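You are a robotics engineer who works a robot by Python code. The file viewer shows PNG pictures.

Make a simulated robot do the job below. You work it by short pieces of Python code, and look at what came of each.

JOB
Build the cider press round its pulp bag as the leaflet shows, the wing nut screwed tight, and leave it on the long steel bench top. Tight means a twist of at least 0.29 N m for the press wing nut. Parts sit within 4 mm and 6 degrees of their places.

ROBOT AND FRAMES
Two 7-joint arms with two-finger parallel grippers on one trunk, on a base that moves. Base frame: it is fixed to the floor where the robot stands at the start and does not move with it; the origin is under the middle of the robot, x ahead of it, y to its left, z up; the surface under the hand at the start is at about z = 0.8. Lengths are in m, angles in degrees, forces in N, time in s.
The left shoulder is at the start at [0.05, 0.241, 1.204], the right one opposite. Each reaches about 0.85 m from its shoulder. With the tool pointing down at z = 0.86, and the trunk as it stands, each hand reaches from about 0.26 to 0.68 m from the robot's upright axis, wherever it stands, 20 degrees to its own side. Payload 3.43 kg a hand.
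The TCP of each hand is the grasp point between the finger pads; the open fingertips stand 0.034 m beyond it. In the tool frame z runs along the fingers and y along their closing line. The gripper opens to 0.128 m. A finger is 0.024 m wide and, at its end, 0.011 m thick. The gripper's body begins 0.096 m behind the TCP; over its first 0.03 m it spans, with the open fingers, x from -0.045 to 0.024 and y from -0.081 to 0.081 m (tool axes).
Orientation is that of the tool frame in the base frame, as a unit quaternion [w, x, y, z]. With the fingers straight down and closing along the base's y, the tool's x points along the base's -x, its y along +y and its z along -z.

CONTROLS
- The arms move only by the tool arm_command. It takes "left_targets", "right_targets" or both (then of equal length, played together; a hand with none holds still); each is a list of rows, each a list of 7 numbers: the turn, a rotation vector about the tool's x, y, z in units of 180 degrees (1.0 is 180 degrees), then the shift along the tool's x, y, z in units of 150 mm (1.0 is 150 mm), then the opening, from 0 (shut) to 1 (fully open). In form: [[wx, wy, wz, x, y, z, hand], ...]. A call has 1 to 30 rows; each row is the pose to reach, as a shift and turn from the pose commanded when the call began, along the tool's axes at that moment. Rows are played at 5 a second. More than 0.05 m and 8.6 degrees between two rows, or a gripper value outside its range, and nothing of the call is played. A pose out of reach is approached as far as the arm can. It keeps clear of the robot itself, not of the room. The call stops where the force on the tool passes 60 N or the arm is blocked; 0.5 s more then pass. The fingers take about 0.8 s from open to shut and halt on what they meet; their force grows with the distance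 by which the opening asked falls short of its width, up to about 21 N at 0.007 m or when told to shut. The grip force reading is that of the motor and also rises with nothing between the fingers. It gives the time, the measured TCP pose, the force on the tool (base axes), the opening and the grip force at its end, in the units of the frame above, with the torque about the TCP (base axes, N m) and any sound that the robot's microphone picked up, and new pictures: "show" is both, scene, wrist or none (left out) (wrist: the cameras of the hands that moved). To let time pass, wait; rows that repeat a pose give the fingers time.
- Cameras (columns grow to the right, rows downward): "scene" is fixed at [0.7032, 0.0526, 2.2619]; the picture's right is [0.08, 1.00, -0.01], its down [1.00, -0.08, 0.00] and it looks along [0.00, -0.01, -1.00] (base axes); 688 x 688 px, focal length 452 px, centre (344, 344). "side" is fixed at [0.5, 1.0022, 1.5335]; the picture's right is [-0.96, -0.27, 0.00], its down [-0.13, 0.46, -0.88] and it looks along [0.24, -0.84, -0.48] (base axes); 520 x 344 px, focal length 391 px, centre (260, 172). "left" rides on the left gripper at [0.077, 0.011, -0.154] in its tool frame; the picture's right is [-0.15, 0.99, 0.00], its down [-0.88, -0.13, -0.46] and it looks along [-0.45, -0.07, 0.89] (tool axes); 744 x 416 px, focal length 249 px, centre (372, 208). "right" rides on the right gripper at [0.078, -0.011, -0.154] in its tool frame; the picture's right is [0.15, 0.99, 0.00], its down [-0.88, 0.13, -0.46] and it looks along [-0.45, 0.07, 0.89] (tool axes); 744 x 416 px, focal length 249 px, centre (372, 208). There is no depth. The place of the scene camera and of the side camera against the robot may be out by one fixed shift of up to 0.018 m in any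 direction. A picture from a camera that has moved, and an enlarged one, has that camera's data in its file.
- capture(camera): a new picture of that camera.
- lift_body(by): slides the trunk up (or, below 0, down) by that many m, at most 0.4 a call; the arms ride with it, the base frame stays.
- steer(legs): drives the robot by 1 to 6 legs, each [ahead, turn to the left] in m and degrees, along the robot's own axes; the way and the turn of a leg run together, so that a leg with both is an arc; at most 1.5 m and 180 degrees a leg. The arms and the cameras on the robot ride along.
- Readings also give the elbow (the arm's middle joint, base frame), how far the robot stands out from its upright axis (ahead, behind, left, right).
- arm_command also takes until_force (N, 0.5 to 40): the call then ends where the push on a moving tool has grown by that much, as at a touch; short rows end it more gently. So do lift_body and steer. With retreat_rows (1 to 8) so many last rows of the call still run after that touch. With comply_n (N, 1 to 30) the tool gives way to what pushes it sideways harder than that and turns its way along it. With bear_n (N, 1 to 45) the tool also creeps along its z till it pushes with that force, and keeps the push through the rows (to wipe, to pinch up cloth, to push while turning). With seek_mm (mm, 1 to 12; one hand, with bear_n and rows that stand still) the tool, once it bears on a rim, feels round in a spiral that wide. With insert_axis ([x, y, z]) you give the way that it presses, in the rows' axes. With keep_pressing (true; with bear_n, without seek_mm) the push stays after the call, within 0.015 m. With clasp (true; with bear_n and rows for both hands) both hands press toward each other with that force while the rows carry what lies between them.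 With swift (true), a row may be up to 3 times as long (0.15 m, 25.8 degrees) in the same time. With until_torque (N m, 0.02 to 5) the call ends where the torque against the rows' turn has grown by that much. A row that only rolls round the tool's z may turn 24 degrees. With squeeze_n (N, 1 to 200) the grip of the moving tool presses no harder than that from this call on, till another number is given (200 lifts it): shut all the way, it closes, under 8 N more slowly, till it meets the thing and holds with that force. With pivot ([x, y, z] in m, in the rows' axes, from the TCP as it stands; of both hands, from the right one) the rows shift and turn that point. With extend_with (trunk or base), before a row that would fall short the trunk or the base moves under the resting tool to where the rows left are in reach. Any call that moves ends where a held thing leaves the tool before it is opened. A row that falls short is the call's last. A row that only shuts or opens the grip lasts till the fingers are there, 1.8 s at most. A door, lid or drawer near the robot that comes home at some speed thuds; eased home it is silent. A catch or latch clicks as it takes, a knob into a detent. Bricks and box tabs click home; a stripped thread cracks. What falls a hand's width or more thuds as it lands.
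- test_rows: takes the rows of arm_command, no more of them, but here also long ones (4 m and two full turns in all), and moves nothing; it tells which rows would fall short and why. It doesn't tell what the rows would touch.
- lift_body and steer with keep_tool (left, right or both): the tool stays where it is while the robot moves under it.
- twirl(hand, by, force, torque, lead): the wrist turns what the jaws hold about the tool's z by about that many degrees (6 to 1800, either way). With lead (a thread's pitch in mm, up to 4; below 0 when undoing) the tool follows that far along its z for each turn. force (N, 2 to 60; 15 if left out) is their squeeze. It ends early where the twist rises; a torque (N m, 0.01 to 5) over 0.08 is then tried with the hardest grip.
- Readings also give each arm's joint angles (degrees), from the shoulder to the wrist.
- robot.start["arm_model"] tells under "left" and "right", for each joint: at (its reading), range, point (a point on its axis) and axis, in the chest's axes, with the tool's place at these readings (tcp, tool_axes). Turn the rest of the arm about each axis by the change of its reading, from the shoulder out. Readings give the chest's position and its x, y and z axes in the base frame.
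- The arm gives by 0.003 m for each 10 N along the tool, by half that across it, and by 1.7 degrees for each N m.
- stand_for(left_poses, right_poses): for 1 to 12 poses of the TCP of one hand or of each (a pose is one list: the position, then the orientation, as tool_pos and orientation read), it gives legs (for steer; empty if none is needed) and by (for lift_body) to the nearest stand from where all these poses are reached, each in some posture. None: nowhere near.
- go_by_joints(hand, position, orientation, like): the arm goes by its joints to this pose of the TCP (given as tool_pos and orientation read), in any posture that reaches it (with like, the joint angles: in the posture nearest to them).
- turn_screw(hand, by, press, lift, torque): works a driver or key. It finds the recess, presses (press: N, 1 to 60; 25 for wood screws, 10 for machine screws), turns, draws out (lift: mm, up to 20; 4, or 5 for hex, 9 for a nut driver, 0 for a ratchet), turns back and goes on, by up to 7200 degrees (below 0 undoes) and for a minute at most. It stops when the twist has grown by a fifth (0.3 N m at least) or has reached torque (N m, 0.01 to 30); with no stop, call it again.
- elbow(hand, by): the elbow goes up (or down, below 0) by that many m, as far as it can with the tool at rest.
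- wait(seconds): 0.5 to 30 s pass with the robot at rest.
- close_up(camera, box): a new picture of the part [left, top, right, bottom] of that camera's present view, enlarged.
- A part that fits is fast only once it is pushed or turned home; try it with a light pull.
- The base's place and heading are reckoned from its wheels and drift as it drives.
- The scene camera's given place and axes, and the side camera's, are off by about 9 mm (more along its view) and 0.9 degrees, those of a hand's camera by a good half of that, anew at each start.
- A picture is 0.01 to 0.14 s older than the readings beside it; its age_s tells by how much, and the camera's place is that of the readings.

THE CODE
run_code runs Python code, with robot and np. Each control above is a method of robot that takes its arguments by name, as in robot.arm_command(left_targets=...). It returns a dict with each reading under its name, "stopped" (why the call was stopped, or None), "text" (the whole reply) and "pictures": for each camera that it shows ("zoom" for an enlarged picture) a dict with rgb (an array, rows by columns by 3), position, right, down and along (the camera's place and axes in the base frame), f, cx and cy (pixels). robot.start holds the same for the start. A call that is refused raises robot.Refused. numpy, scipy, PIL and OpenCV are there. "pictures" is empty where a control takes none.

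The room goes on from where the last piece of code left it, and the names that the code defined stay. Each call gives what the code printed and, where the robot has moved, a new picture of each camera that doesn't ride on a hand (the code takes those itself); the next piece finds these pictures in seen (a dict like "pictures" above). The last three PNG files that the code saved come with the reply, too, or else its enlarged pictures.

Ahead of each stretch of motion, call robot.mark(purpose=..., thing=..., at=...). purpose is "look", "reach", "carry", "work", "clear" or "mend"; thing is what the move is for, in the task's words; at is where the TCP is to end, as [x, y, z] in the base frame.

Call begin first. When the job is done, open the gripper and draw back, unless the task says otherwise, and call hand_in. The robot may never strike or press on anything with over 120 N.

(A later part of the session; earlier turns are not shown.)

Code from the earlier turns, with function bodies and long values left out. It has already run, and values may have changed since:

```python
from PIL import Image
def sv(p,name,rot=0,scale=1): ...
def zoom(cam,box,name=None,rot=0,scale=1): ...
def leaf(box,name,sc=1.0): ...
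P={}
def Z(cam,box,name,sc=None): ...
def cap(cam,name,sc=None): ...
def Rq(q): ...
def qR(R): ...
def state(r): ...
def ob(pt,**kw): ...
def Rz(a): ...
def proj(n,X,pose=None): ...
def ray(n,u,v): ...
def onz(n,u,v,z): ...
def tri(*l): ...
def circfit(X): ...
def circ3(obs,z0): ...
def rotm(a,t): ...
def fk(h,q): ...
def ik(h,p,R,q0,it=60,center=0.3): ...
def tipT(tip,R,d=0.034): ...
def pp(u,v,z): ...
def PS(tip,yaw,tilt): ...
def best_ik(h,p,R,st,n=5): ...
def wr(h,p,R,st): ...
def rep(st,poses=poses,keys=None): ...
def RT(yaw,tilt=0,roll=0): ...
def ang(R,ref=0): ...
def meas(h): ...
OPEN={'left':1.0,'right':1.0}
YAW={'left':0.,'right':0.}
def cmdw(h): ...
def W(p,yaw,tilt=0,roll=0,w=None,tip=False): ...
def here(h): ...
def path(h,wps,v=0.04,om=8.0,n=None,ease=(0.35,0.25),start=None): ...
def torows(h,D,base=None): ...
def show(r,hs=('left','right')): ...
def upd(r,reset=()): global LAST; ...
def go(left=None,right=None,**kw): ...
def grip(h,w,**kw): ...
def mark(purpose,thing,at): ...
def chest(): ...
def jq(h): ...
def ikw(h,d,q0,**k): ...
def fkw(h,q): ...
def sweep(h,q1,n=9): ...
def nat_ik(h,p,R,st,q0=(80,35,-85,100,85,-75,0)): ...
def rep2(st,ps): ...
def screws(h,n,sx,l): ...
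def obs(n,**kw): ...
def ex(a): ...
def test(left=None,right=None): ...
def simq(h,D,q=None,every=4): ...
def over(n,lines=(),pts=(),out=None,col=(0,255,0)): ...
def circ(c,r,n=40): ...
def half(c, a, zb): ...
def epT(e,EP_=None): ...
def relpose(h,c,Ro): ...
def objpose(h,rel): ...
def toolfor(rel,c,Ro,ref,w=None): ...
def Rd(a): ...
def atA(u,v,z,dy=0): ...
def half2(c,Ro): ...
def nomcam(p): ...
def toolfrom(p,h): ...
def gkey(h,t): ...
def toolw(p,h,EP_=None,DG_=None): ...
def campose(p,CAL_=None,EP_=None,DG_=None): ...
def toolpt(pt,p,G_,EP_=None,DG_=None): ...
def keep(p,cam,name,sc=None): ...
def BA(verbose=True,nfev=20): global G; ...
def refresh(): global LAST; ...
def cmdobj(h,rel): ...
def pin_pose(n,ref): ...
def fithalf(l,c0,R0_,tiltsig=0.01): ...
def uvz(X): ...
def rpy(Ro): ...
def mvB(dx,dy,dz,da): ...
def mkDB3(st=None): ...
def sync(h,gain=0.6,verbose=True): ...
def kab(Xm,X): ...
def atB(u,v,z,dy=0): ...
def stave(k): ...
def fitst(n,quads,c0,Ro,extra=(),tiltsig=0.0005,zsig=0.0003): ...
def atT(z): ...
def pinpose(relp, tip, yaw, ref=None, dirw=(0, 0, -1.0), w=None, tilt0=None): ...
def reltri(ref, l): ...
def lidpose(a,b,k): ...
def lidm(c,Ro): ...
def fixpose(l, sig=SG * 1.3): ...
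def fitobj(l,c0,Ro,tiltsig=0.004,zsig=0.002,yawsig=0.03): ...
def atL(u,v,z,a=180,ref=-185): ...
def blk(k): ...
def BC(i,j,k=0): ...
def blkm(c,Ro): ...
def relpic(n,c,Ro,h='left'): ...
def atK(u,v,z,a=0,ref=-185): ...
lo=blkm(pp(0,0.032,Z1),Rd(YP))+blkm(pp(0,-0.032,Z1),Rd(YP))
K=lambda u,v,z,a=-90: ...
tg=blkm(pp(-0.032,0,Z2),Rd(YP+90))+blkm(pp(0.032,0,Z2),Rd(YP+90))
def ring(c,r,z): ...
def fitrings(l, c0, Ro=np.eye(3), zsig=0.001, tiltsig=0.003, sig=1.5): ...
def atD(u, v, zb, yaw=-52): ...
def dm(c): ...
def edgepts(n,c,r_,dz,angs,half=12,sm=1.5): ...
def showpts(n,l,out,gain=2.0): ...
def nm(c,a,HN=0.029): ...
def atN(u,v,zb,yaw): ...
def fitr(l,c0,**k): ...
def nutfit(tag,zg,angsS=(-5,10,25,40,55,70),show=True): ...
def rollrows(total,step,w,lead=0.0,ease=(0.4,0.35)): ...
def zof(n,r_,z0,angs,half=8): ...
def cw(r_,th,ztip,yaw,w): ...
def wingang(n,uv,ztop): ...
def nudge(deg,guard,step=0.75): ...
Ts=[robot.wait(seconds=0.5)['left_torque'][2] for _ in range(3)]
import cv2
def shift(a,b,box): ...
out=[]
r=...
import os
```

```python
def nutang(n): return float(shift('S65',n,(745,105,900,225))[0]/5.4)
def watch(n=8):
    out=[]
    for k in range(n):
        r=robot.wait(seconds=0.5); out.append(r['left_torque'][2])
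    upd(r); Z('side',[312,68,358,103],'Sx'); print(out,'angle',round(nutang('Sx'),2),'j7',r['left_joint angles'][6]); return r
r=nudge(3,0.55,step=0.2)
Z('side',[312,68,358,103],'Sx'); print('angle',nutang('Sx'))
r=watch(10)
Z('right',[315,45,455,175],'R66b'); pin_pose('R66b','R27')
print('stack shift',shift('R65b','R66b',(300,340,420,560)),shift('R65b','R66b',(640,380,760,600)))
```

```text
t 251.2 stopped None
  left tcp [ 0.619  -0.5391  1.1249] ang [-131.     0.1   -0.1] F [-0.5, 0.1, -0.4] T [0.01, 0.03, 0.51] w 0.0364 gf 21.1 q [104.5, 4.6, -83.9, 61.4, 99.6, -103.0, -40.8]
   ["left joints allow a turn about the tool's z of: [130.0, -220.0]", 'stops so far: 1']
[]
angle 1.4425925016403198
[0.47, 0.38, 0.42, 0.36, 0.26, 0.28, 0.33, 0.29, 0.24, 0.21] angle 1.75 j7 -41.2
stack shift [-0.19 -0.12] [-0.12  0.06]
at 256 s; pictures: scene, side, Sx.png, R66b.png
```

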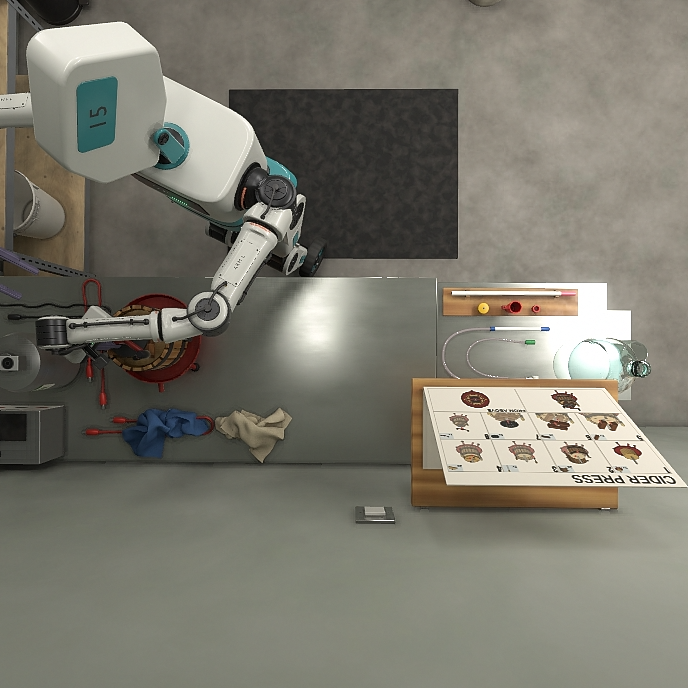

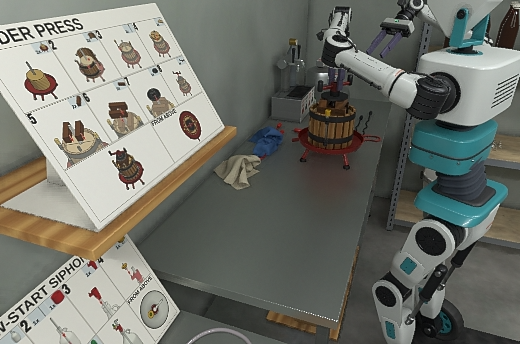

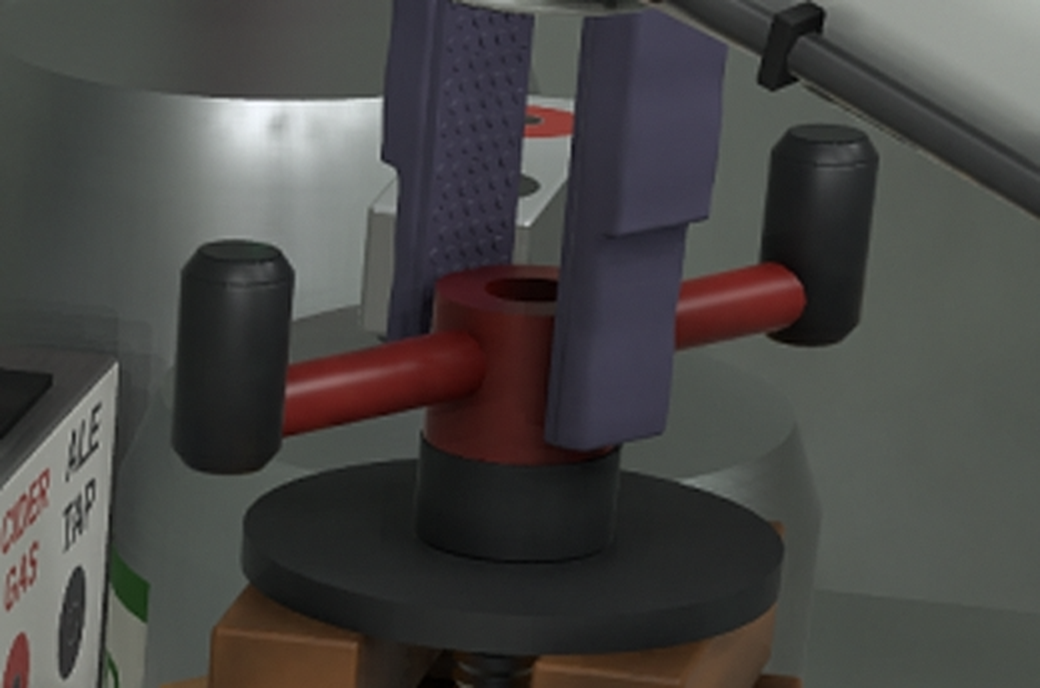

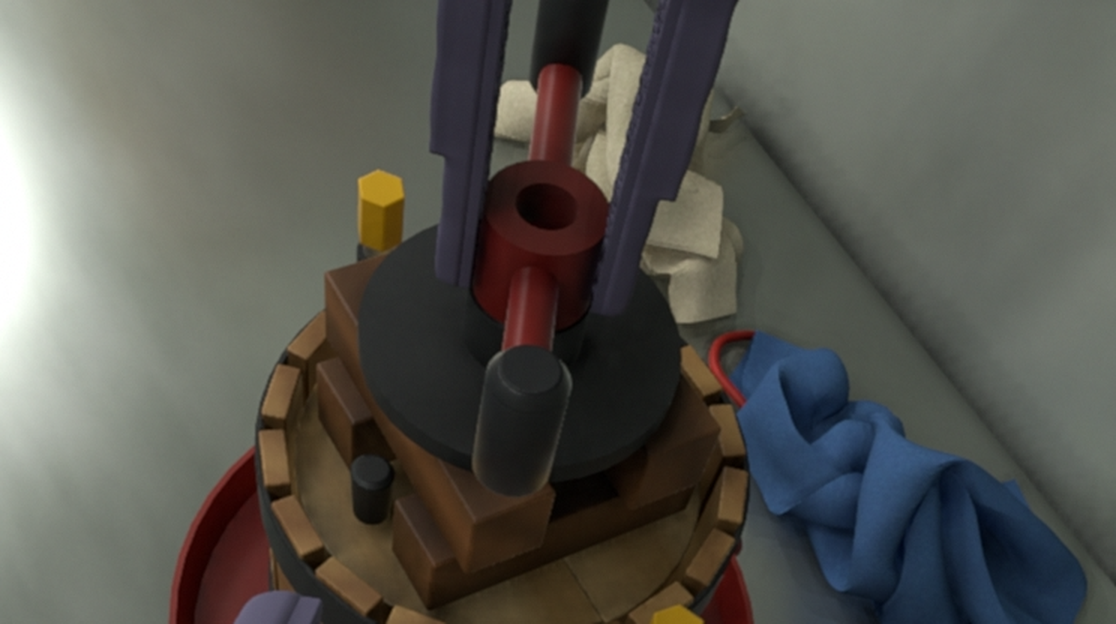

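```python
r=watch(12)
Z('right',[315,45,455,175],'R67b'); pin_pose('R67b','R27')
seq=['R54','R59b','R60b','R62b','R63b','R64b','R65b','R66b','R67b']
boxes={'up near end':(440,485,560,575),'up far end':(625,415,728,500),'low near':(385,515,450,612),'knob':(345,448,398,528),'staves':(250,350,315,500),'up left end':(318,255,358,335),'cloth':(800,350,900,450)}
for k,b in boxes.items():
    s=''
    for n in seq[1:]:
        try: s+=' %s'%shift('R54',n,b)
        except Exception as e: s+=' x'
    print(k,s)
a=Image.fromarray(np.clip(P['R54']['rgb']*1.8,0,255).astype(np.uint8)).crop((300,230,760,624)); b=Image.fromarray(np.clip(P['R67b']['rgb']*1.8,0,255).astype(np.uint8)).crop((300,230,760,624))
m=Image.new('RGB',(920,394)); m.paste(a,(0,0)); m.paste(b,(460,0)); m.resize((1380,591),Image.LANCZOS).save('o1.png')
Z('side',[305,85,360,125],'S67'); over('S67',tg+lo,out='o2')
Z('scene',[95,295,185,385],'s67'); over('s67',tg+lo,out='o3')
Image.open('o1.png').save('o1.png');Image.open('o2.png').save('o2.png');Image.open('o3.png').save('o3.png')
```

```text
[0.26, 0.29, 0.19, 0.22, 0.27, 0.26, 0.19, 0.2, 0.25, 0.29, 0.19, 0.23] angle 1.81 j7 -41.3
up near end  [0.05 0.37] [0.34 0.83] [-0.11  1.53] [-0.44  1.67] [-0.62  1.39] [-1.14  1.25] [-3.82  0.89] [-3.93  0.89]
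up far end  [ 0.12 -0.22] [ 0.98 -0.36] [0.55 0.36] [0.52 0.39] [0.33 0.31] [0.24 0.58] [0.08 0.64] [0.08 0.62]
low near  [-0.11  0.06] [0.3  0.34] [0.24 0.26] [0.21 0.24] [0.08 0.26] [-0.    0.27] [-0.51  0.42] [-0.52  0.36]
knob  [0.05 0.21] [0.45 0.44] [0.37 0.41] [0.39 0.32] [0.21 0.28] [0.22 0.27] [-0.12  0.02] [-0.13  0.02]
staves  [0.22 0.16] [0.53 0.45] [0.51 0.33] [0.59 0.26] [0.5  0.22] [0.58 0.21] [0.54 0.24] [0.52 0.23]
up left end  [0.   0.06] [0.38 0.39] [0.21 0.49] [0.16 0.37] [-0.01  0.24] [ 0.2  -0.05] [ 0.75 -1.34] [ 0.77 -1.54]
cloth  [-0.09  0.03] [-0.1   0.09] [ 0.07 -0.09] [ 0.15 -0.13] [ 0.11 -0.19] [ 0.13 -0.17] [ 0.07 -0.16] [ 0.11 -0.17]
at 262 s; pictures: scene, side, o1.png, o2.png, o3.png
```

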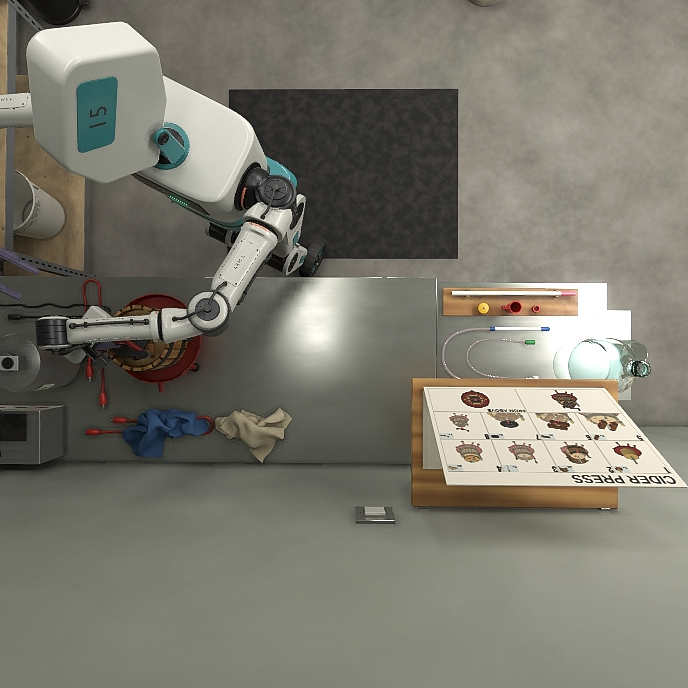

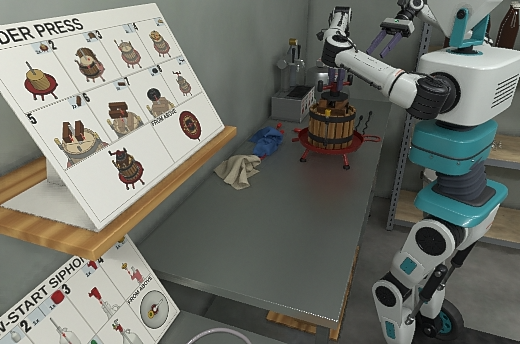

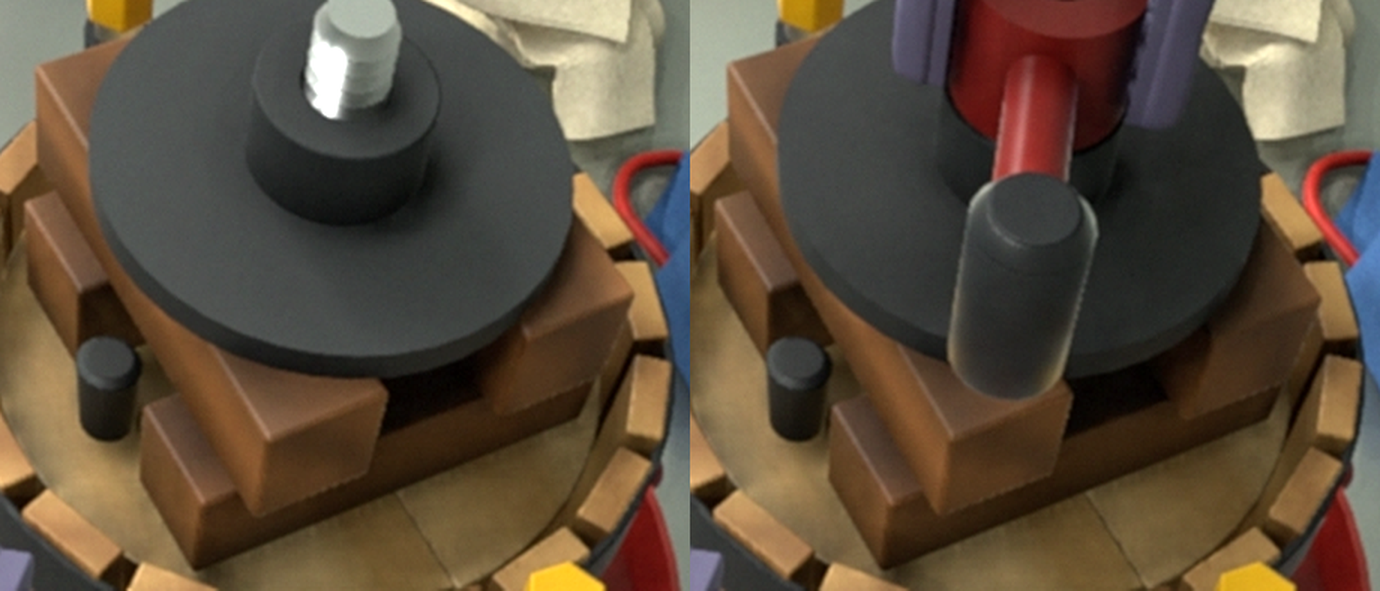

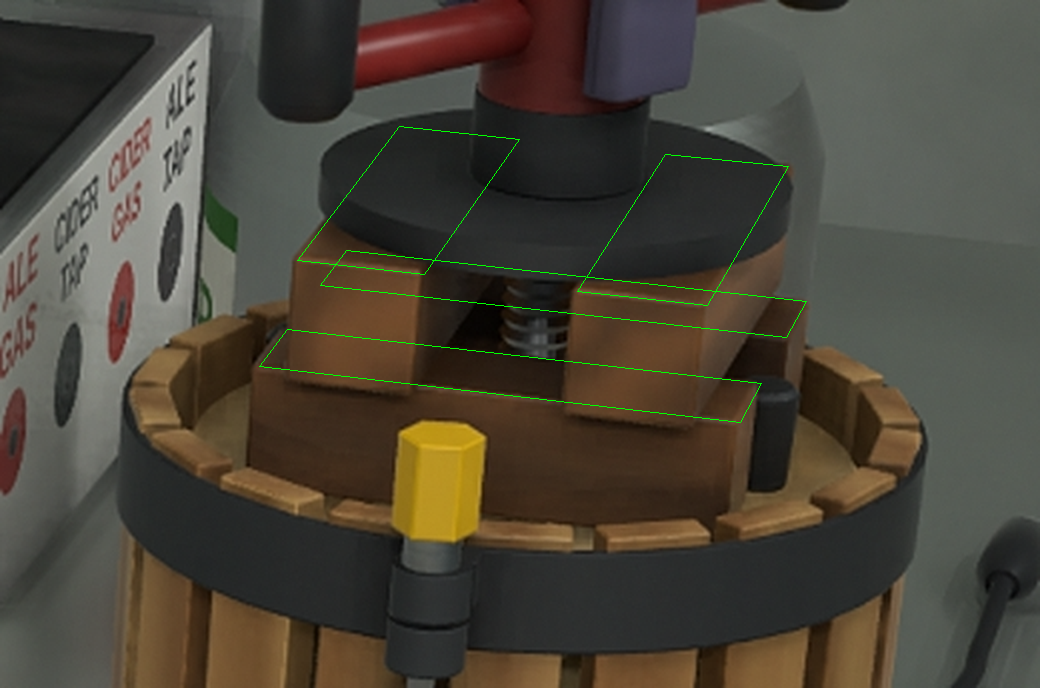

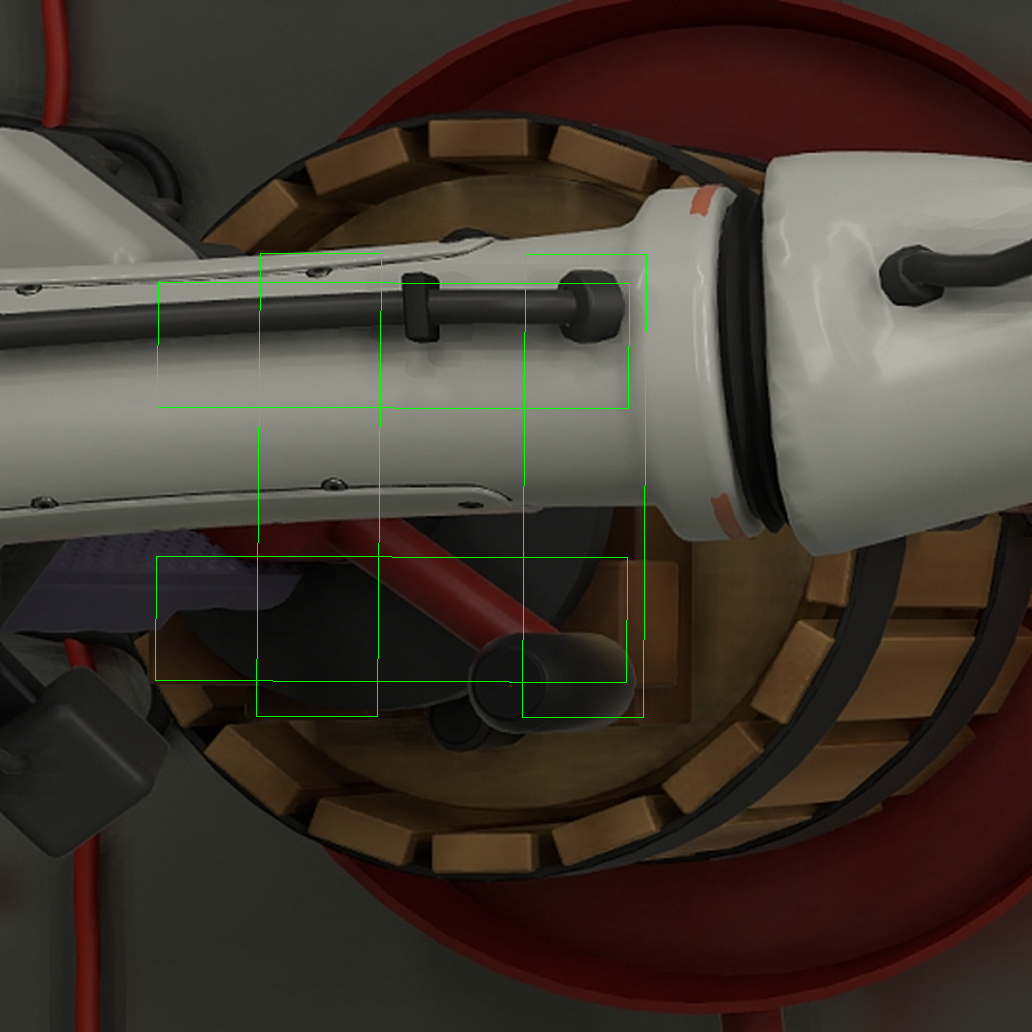

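```python
def steady(a):
    r=robot.arm_command(left_targets=[[0.,0.,float(x/180),0.,0.,0.,0.] for x in a],until_torque=0.6)
    upd(r); show(r,['left']); return r
def nutabs(n):
    # angle of the wings from the far handle's top, tracked from S65
    f=lambda n: cv2.cvtColor(P[n]['rgb'],cv2.COLOR_RGB2GRAY).astype(np.float32)
    T_=f('S65')[115:200,750:875]; res=cv2.matchTemplate(f(n)[100:240,730:980],T_,cv2.TM_CCOEFF_NORMED); y,x=np.unravel_index(res.argmax(),res.shape)
    a,b,c=res[y,x-1:x+2]; dx=x+0.5*(a-c)/(a-2*b+c)-20
    return dx/5.4
def settle(tw=9,n=14):
    robot.wait(seconds=tw); out=[]
    for k in range(n):
        r=robot.wait(seconds=0.5); out.append(r['left_torque'][2])
    upd(r); Z('side',[312,68,358,103],'Sx'); print('settled',np.round(np.mean(out),3),out,'angle',round(nutabs('Sx'),2),'j7',r['left_joint angles'][6]); return r
def blocks(tag):
    Z('right',[315,45,455,175],tag); pin_pose(tag,'R27')
    for k in('up near end','low near','knob','staves','up left end'): print(k,shift('R54',tag,boxes[k]),end='; ')
    print()
mark('work','wing nut',meas('left')[0])
r=steady(np.r_[0.3,0.6,0.6+0.085*np.arange(1,29)])
r=settle(); blocks('R68b')
Z('side',[305,85,360,125],'S68'); over('S68',tg+lo,out='o2')
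```

```text
t 270.5 stopped None
  left tcp [ 0.619  -0.5391  1.1248] ang [-133.9    0.1   -0.1] F [-0.6, -0.2, -0.2] T [0.02, -0.01, 0.57] w 0.0365 gf 20.8 q [104.4, 4.5, -83.6, 61.4, 99.3, -103.2, -43.8]
   ["left joints allow a turn about the tool's z of: [120.0, -220.0]", 'stops so far: 1']
settled 0.241 [0.25, 0.26, 0.23, 0.27, 0.23, 0.23, 0.25, 0.25, 0.25, 0.24, 0.24, 0.23, 0.23, 0.21] angle 3.24 j7 -44.4
up near end [-6.18  0.92]; low near [-1.01  0.3 ]; knob [-0.28 -0.15]; staves [0.6  0.22]; up left end [ 1.72 -3.07];
at 287 s; pictures: scene, side, R68b.png, S68.png, o2.png
```

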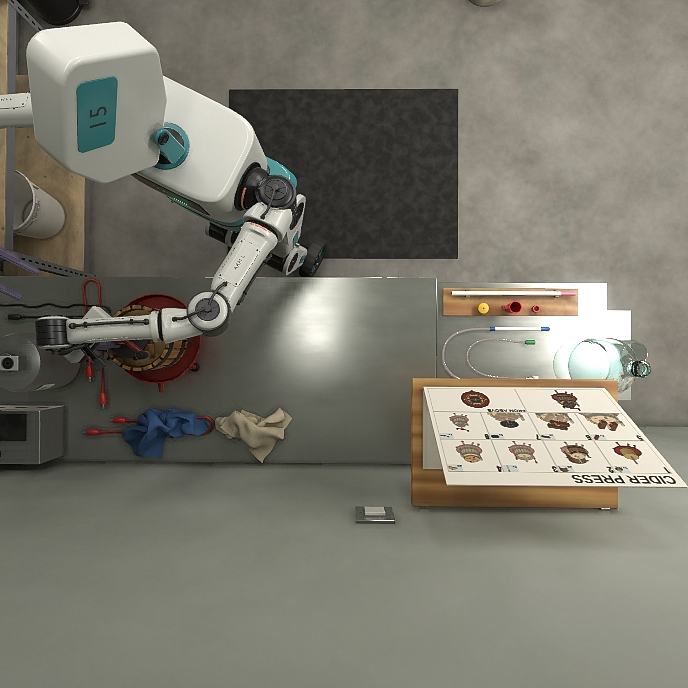

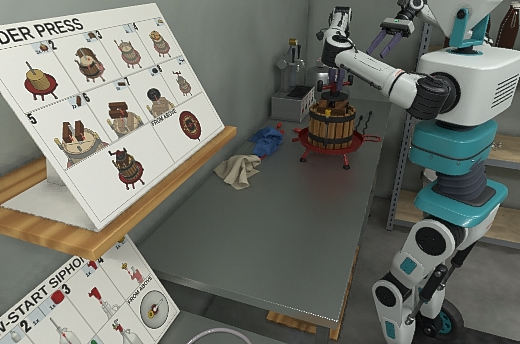

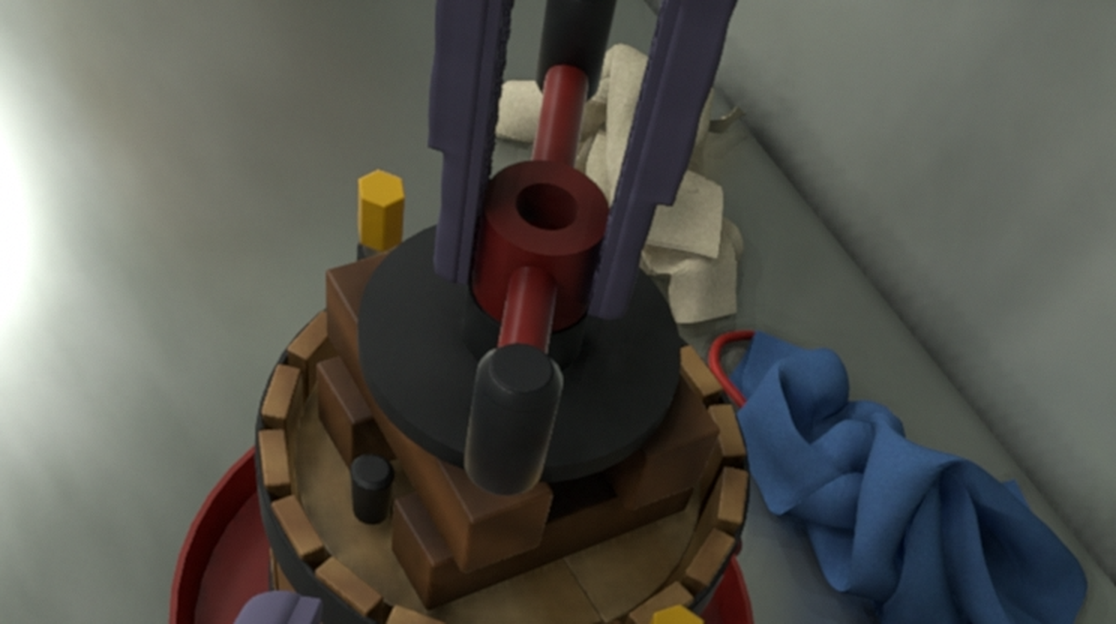

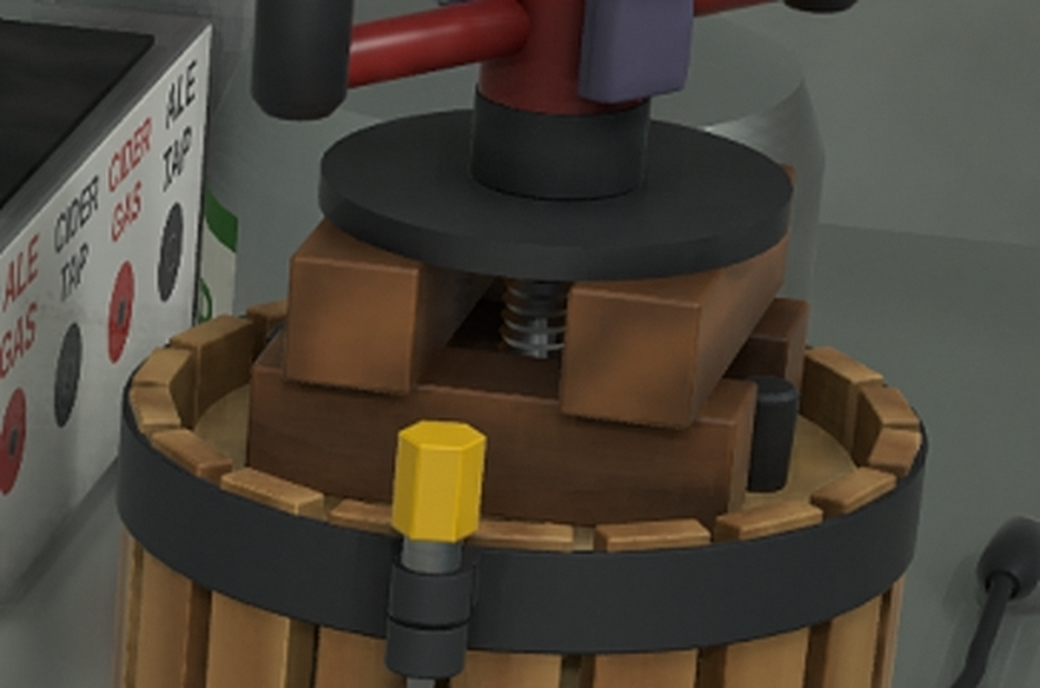

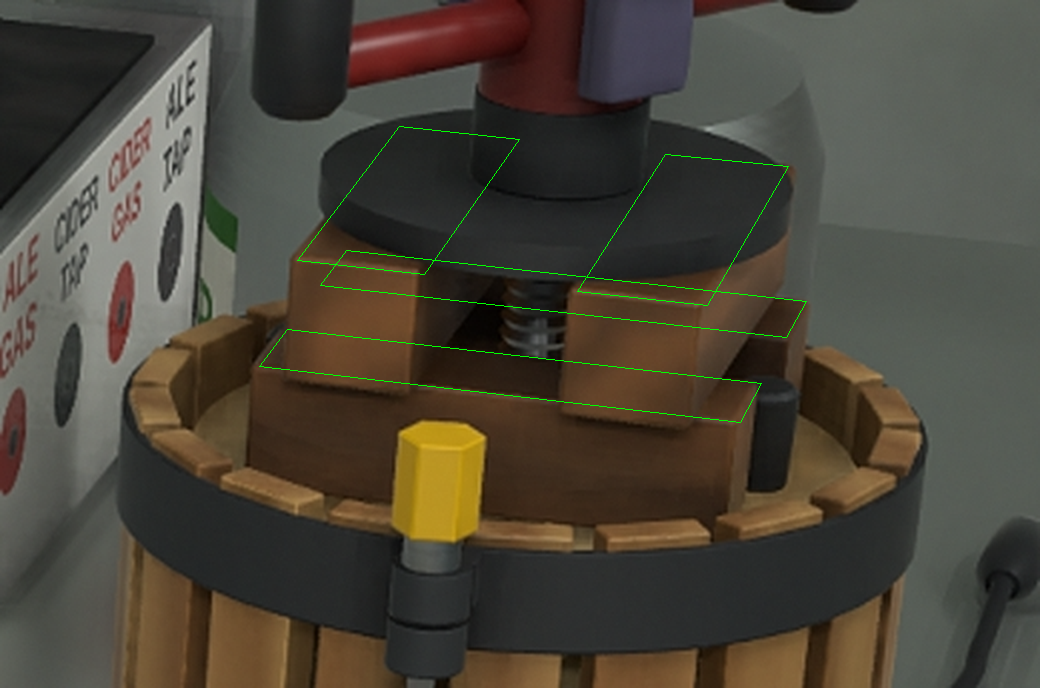

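```python
Z('left',[240,20,500,260],'L68')
t,R,_=toolw(P['L68'],'left'); print(ang(R,-134))
print(wingang('R68b',(523,368),1.1345))
im=Z('left',[240,20,500,260],'L68')
t,R,_=toolw(P['L68'],'left'); cH=t+R@np.array([0,0,0.0105])
over('L68',nm(cH,ang(R,-134)[0]+3.5),out='o1')
```

```text
[-134.5768    0.171     0.0022]
(np.float64(-131.25), np.float64(1.3))
at 287 s; pictures: L68.png, o1.png
```

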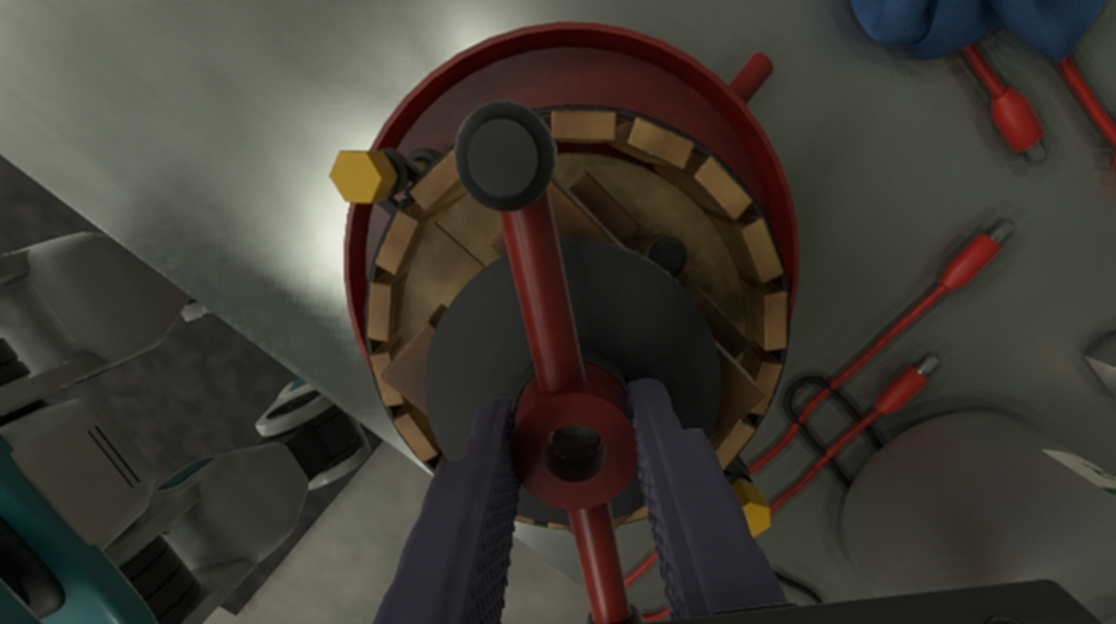

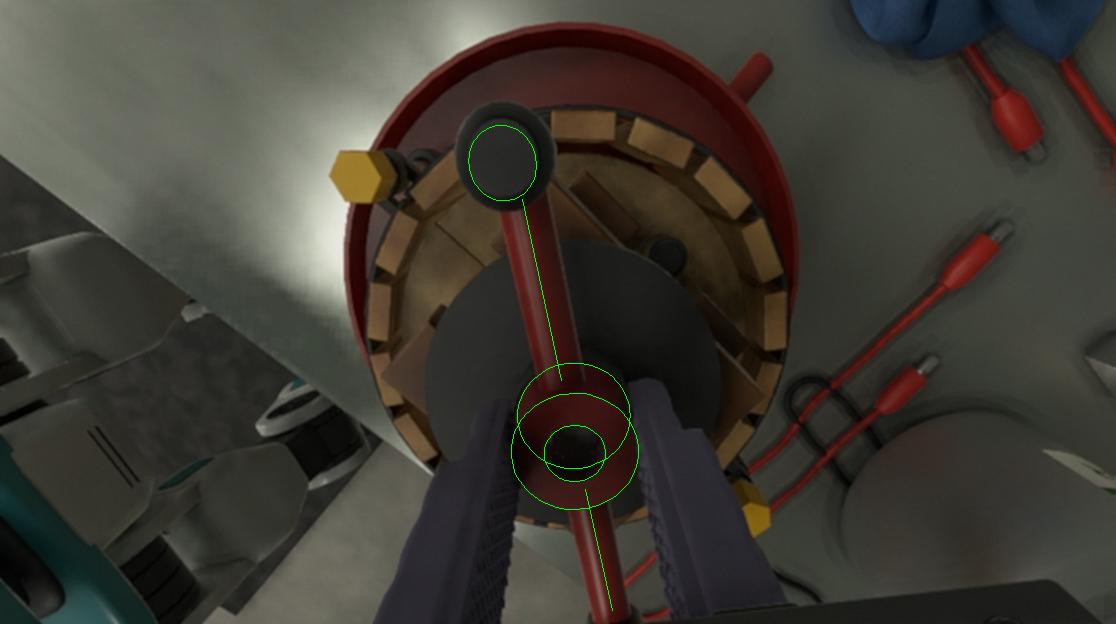

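```python
WO=0.086/0.128
mark('work','wing nut',meas('left')[0])
r=robot.arm_command(left_targets=[[0,0,0,0,0,0,WO]]); upd(r); show(r,['left'])
if abs(r['left_gripper_width']-0.086)<0.004:
    a=np.r_[8,22,36,47,54,57.5,59.5+1.5*np.arange(0,11)]
    r=robot.arm_command(left_targets=[[0.,0.,float(x/180),0.,0.,0.,WO] for x in a],until_torque=1.3)
    YAW['left']=-200; OPEN['left']=WO; upd(r,['left']); show(r,['left']); print(a)
    print([l for l in r['text'].split('\n') if not l.startswith(('left','right','chest','robot','stands','trunk'))])
    blocks('R69b'); Z('side',[312,68,358,103],'S69'); print('angle',nutabs('S69'))
    Z('left',[240,20,500,260],'L69')
```

```text
t 287.6 stopped None
  left tcp [ 0.619  -0.5395  1.1248] ang [-134.9    0.1   -0.1] F [0.7, -0.8, -0.2] T [0.0, 0.02, 0.01] w 0.0857 gf 0.2 q [104.3, 4.5, -83.6, 61.3, 99.3, -103.2, -44.7]
   ["left joints allow a turn about the tool's z of: [120.0, -220.0]", 'stops so far: 1']
t 291.0 stopped stopped in row 13 (left hand): the torque grew by the amount asked; the commanded pose is now the measured one
  left tcp [ 0.6187 -0.5394  1.125 ] ang [-198.9   -0.     0.2] F [0.3, -0.2, 0.5] T [-0.02, -0.01, 0.19] w 0.0857 gf 0.3 q [102.3, 4.3, -80.0, 61.6, 96.0, -105.1, -108.4]
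   ["left joints allow a turn about the tool's z of: [60.0, -280.0]", 'stops so far: 1', 'stopped in row 13 (left hand): the torque grew by the amount asked; the commanded pose is now the measured one']
[ 8.  22.  36.  47.  54.  57.5 59.5 61.  62.5 64.  65.5 67.  68.5 70.  71.5 73.  74.5]
['t: 291.0', 'stops so far: 1', 'stopped in row 13 (left hand): the torque grew by the amount asked; the commanded pose is now the measured one']
up near end [-6.99  0.45]; low near [-1.32  0.2 ]; knob [-0.61 -0.39]; staves [0.52 0.01]; up left end [ 1.56 -3.42]; 
angle 4.869779022755446
at 291 s; pictures: scene, side, R69b.png, S69.png, L69.png
```

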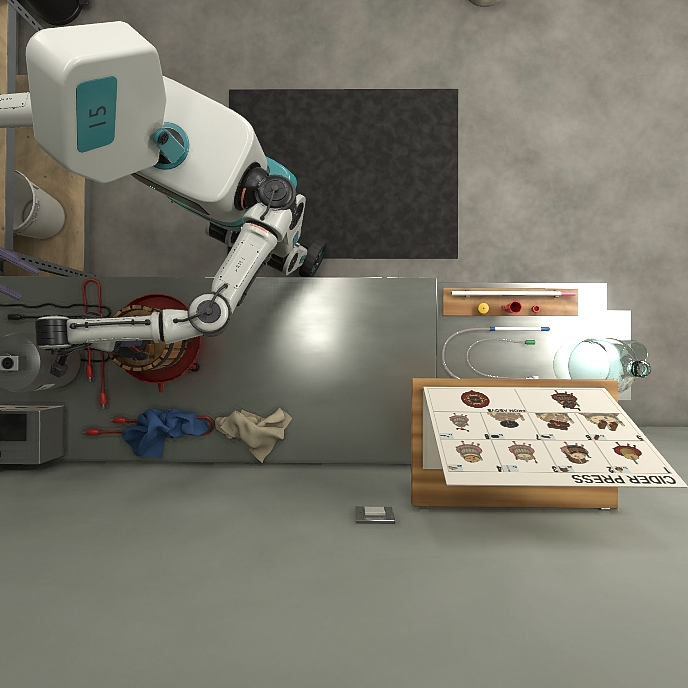

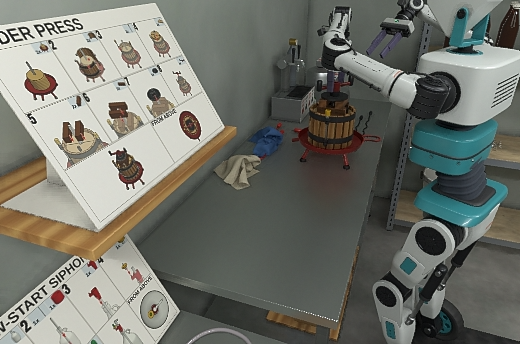

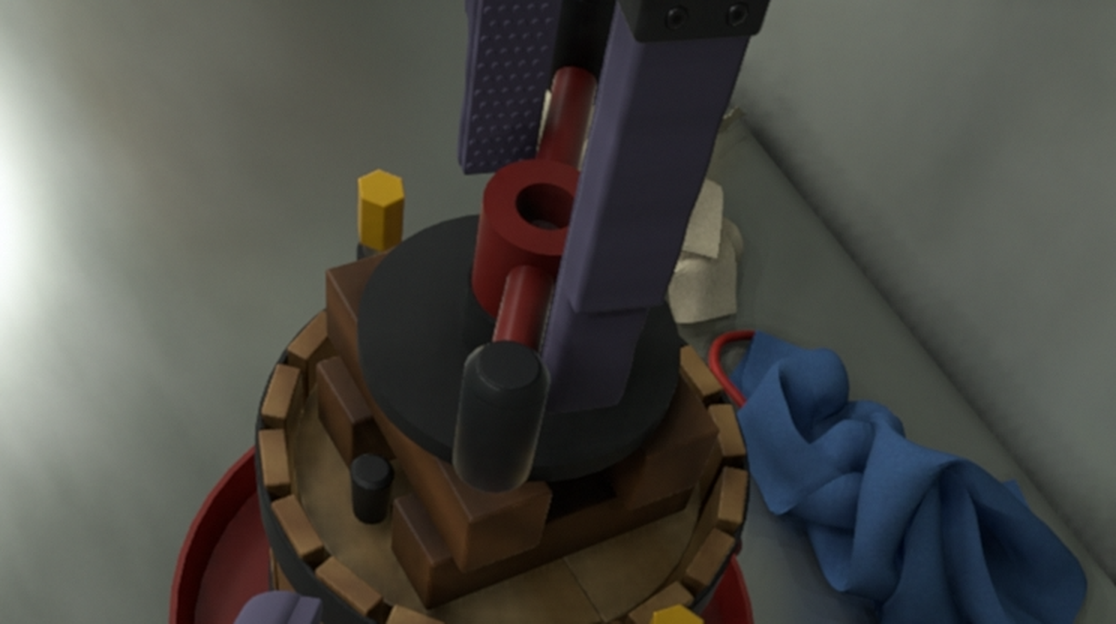

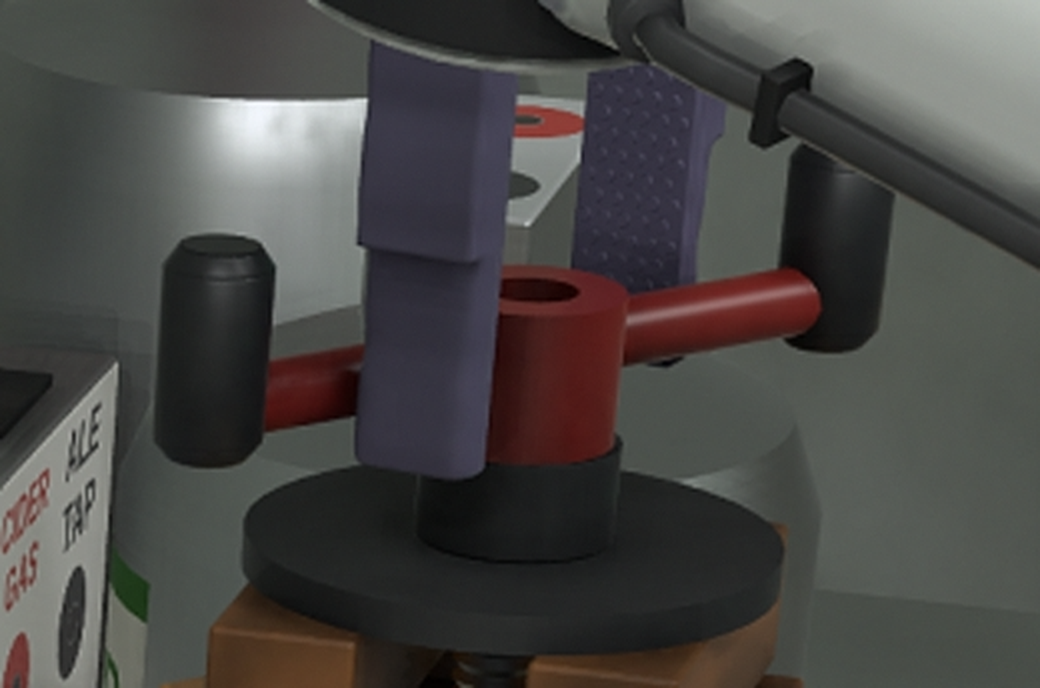

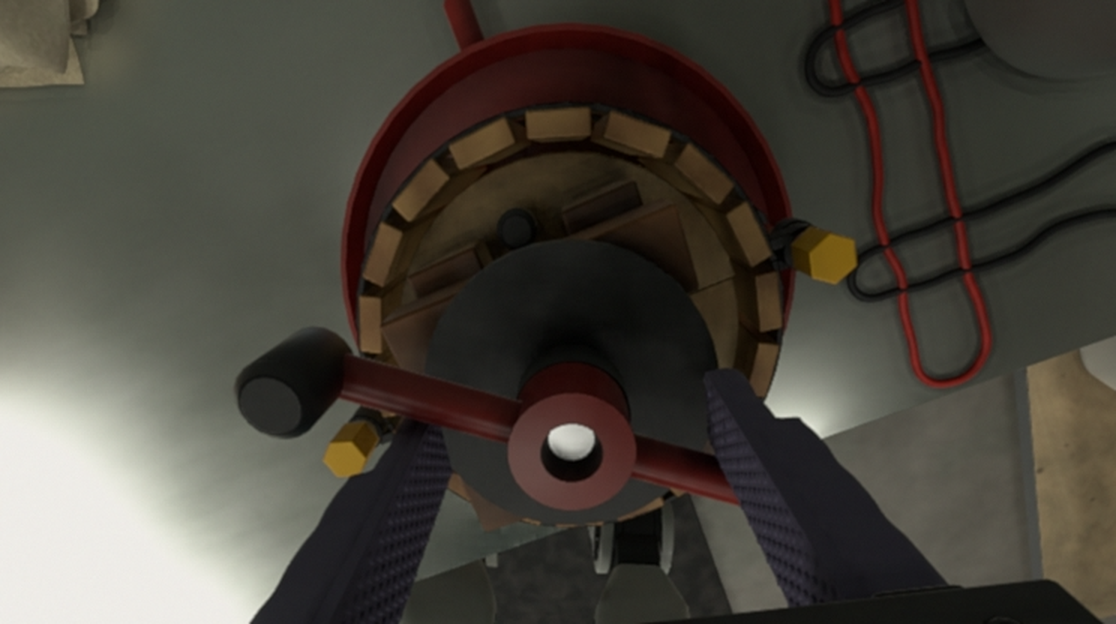

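```python
def nutnear(n):
    f=lambda n: cv2.cvtColor(P[n]['rgb'],cv2.COLOR_RGB2GRAY).astype(np.float32)
    T_=f('S65')[232:330,178:312]; res=cv2.matchTemplate(f(n)[200:345,90:330],T_,cv2.TM_CCOEFF_NORMED); y,x=np.unravel_index(res.argmax(),res.shape)
    a,b,c=res[y,x-1:x+2]; dx=x+0.5*(a-c)/(a-2*b+c)-88
    return -dx/5.45
print('before',nutnear('S69'))
a=np.r_[1.5+1.8*np.arange(0,6)]
mark('work','wing nut',meas('left')[0])
r=robot.arm_command(left_targets=[[0.,0.,float(x/180),0.,0.,0.,WO] for x in np.r_[a,7.5,5.0]],until_torque=2.2)
upd(r,['left']); show(r,['left']); print(a)
print([l for l in r['text'].split('\n') if not l.startswith(('left','right','chest','robot','stands','trunk'))])
blocks('R70b'); Z('side',[312,68,358,103],'S70'); print('angle',nutnear('S70'))
Z('side',[305,85,360,125],'S70b'); over('S70b',tg+lo,out='o2')
```

```text
before 5.225495892927187
t 293.6 stopped stopped in row 6 (left hand): the torque grew by the amount asked; the commanded pose is now the measured one
  left tcp [ 0.6184 -0.5409  1.1247] ang [-203.6    0.2    0.2] F [0.1, 0.1, -0.3] T [0.01, -0.01, 0.0] w 0.0857 gf 0.0 q [101.9, 4.1, -79.3, 61.3, 95.4, -105.6, -113.2]
   ["left joints allow a turn about the tool's z of: [50.0, -290.0]", 'stops so far: 1', 'stopped in row 6 (left hand): the torque grew by the amount asked; the commanded pose is now the measured one']
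[ 1.5  3.3  5.1  6.9  8.7 10.5]
['t: 293.6', 'stops so far: 1', 'stopped in row 6 (left hand): the torque grew by the amount asked; the commanded pose is now the measured one']
up near end [-8.68  0.12]; low near [-1.96 -0.06]; knob [-0.95 -0.68]; staves [ 0.36 -0.09]; up left end [ 1.79 -4.72]; 
angle 9.121888208826746
at 294 s; pictures: scene, side, S70.png, S70b.png, o2.png
```

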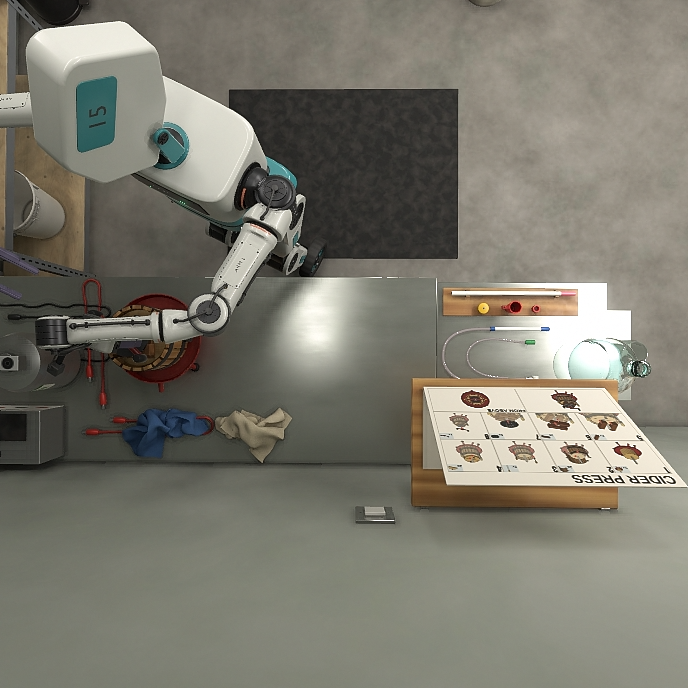

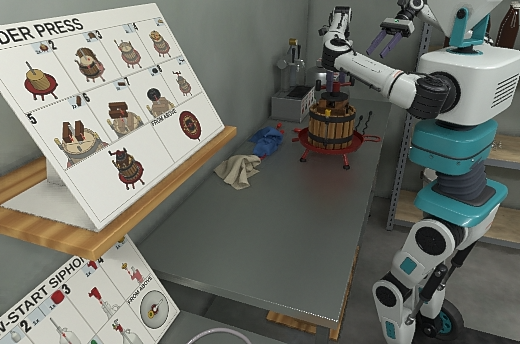

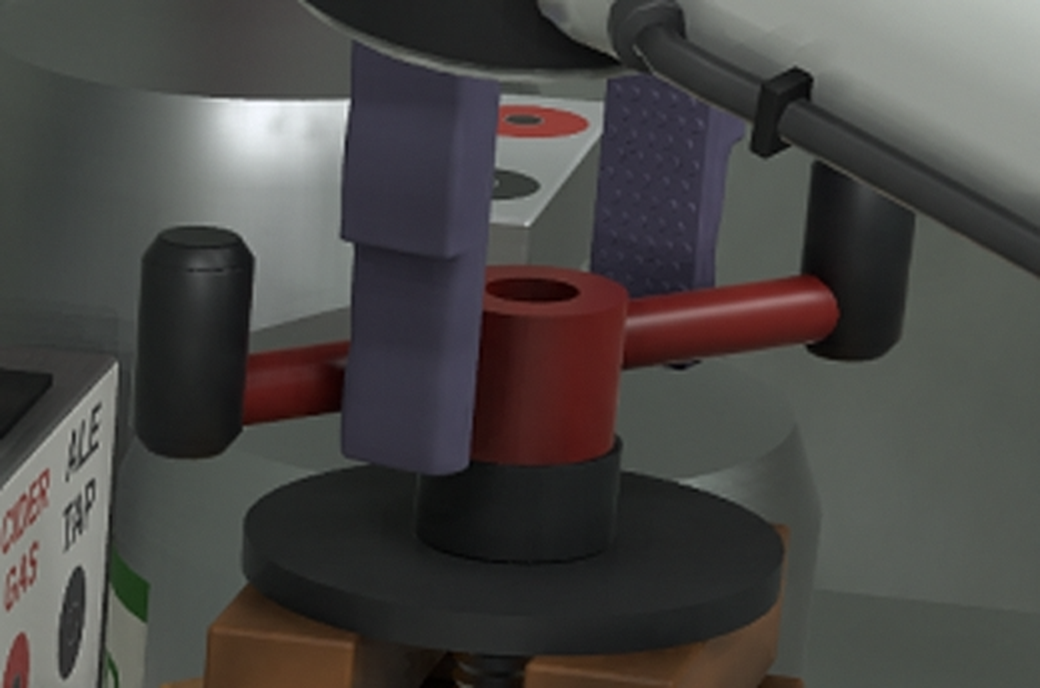

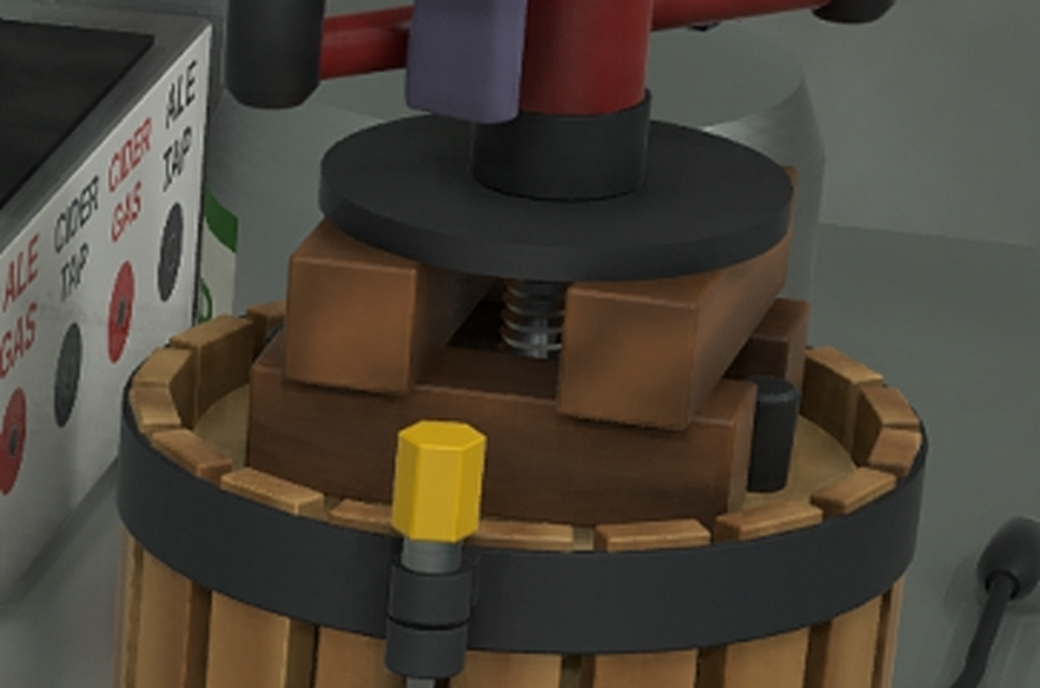

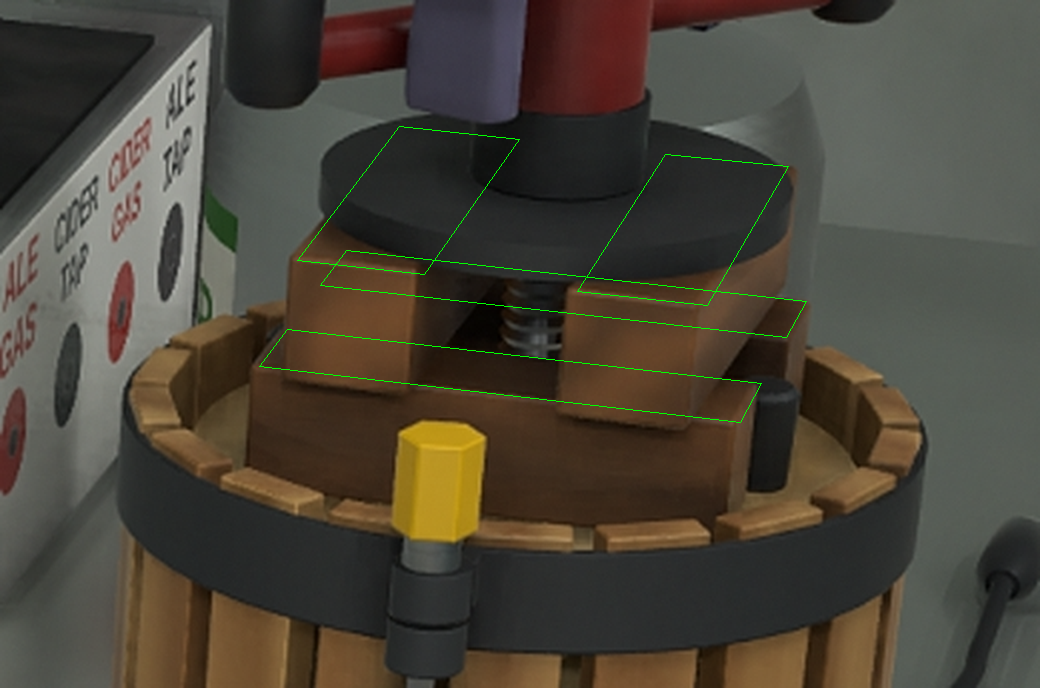

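```python
def lean(deg):
    r=robot.arm_command(left_targets=[[0.,0.,float(x/180),0.,0.,0.,WO] for x in(deg/2,deg,deg)]); upd(r); show(r,['left']); return r
mark('work','wing nut',meas('left')[0])
r=lean(1.5)
print([robot.wait(seconds=0.5)['left_torque'][2] for _ in range(3)])
```

```text
t 294.3 stopped None
  left tcp [ 0.6184 -0.5406  1.1247] ang [-204.3    0.2    0.2] F [-0.8, 0.9, 2.4] T [0.04, -0.04, 0.77] w 0.0857 gf 0.0 q [101.8, 4.1, -79.3, 61.4, 95.3, -105.6, -113.8]
   ["left joints allow a turn about the tool's z of: [50.0, -290.0]", 'stops so far: 1']
[0.79, 0.78, 0.81]
at 296 s; pictures: scene, side
```

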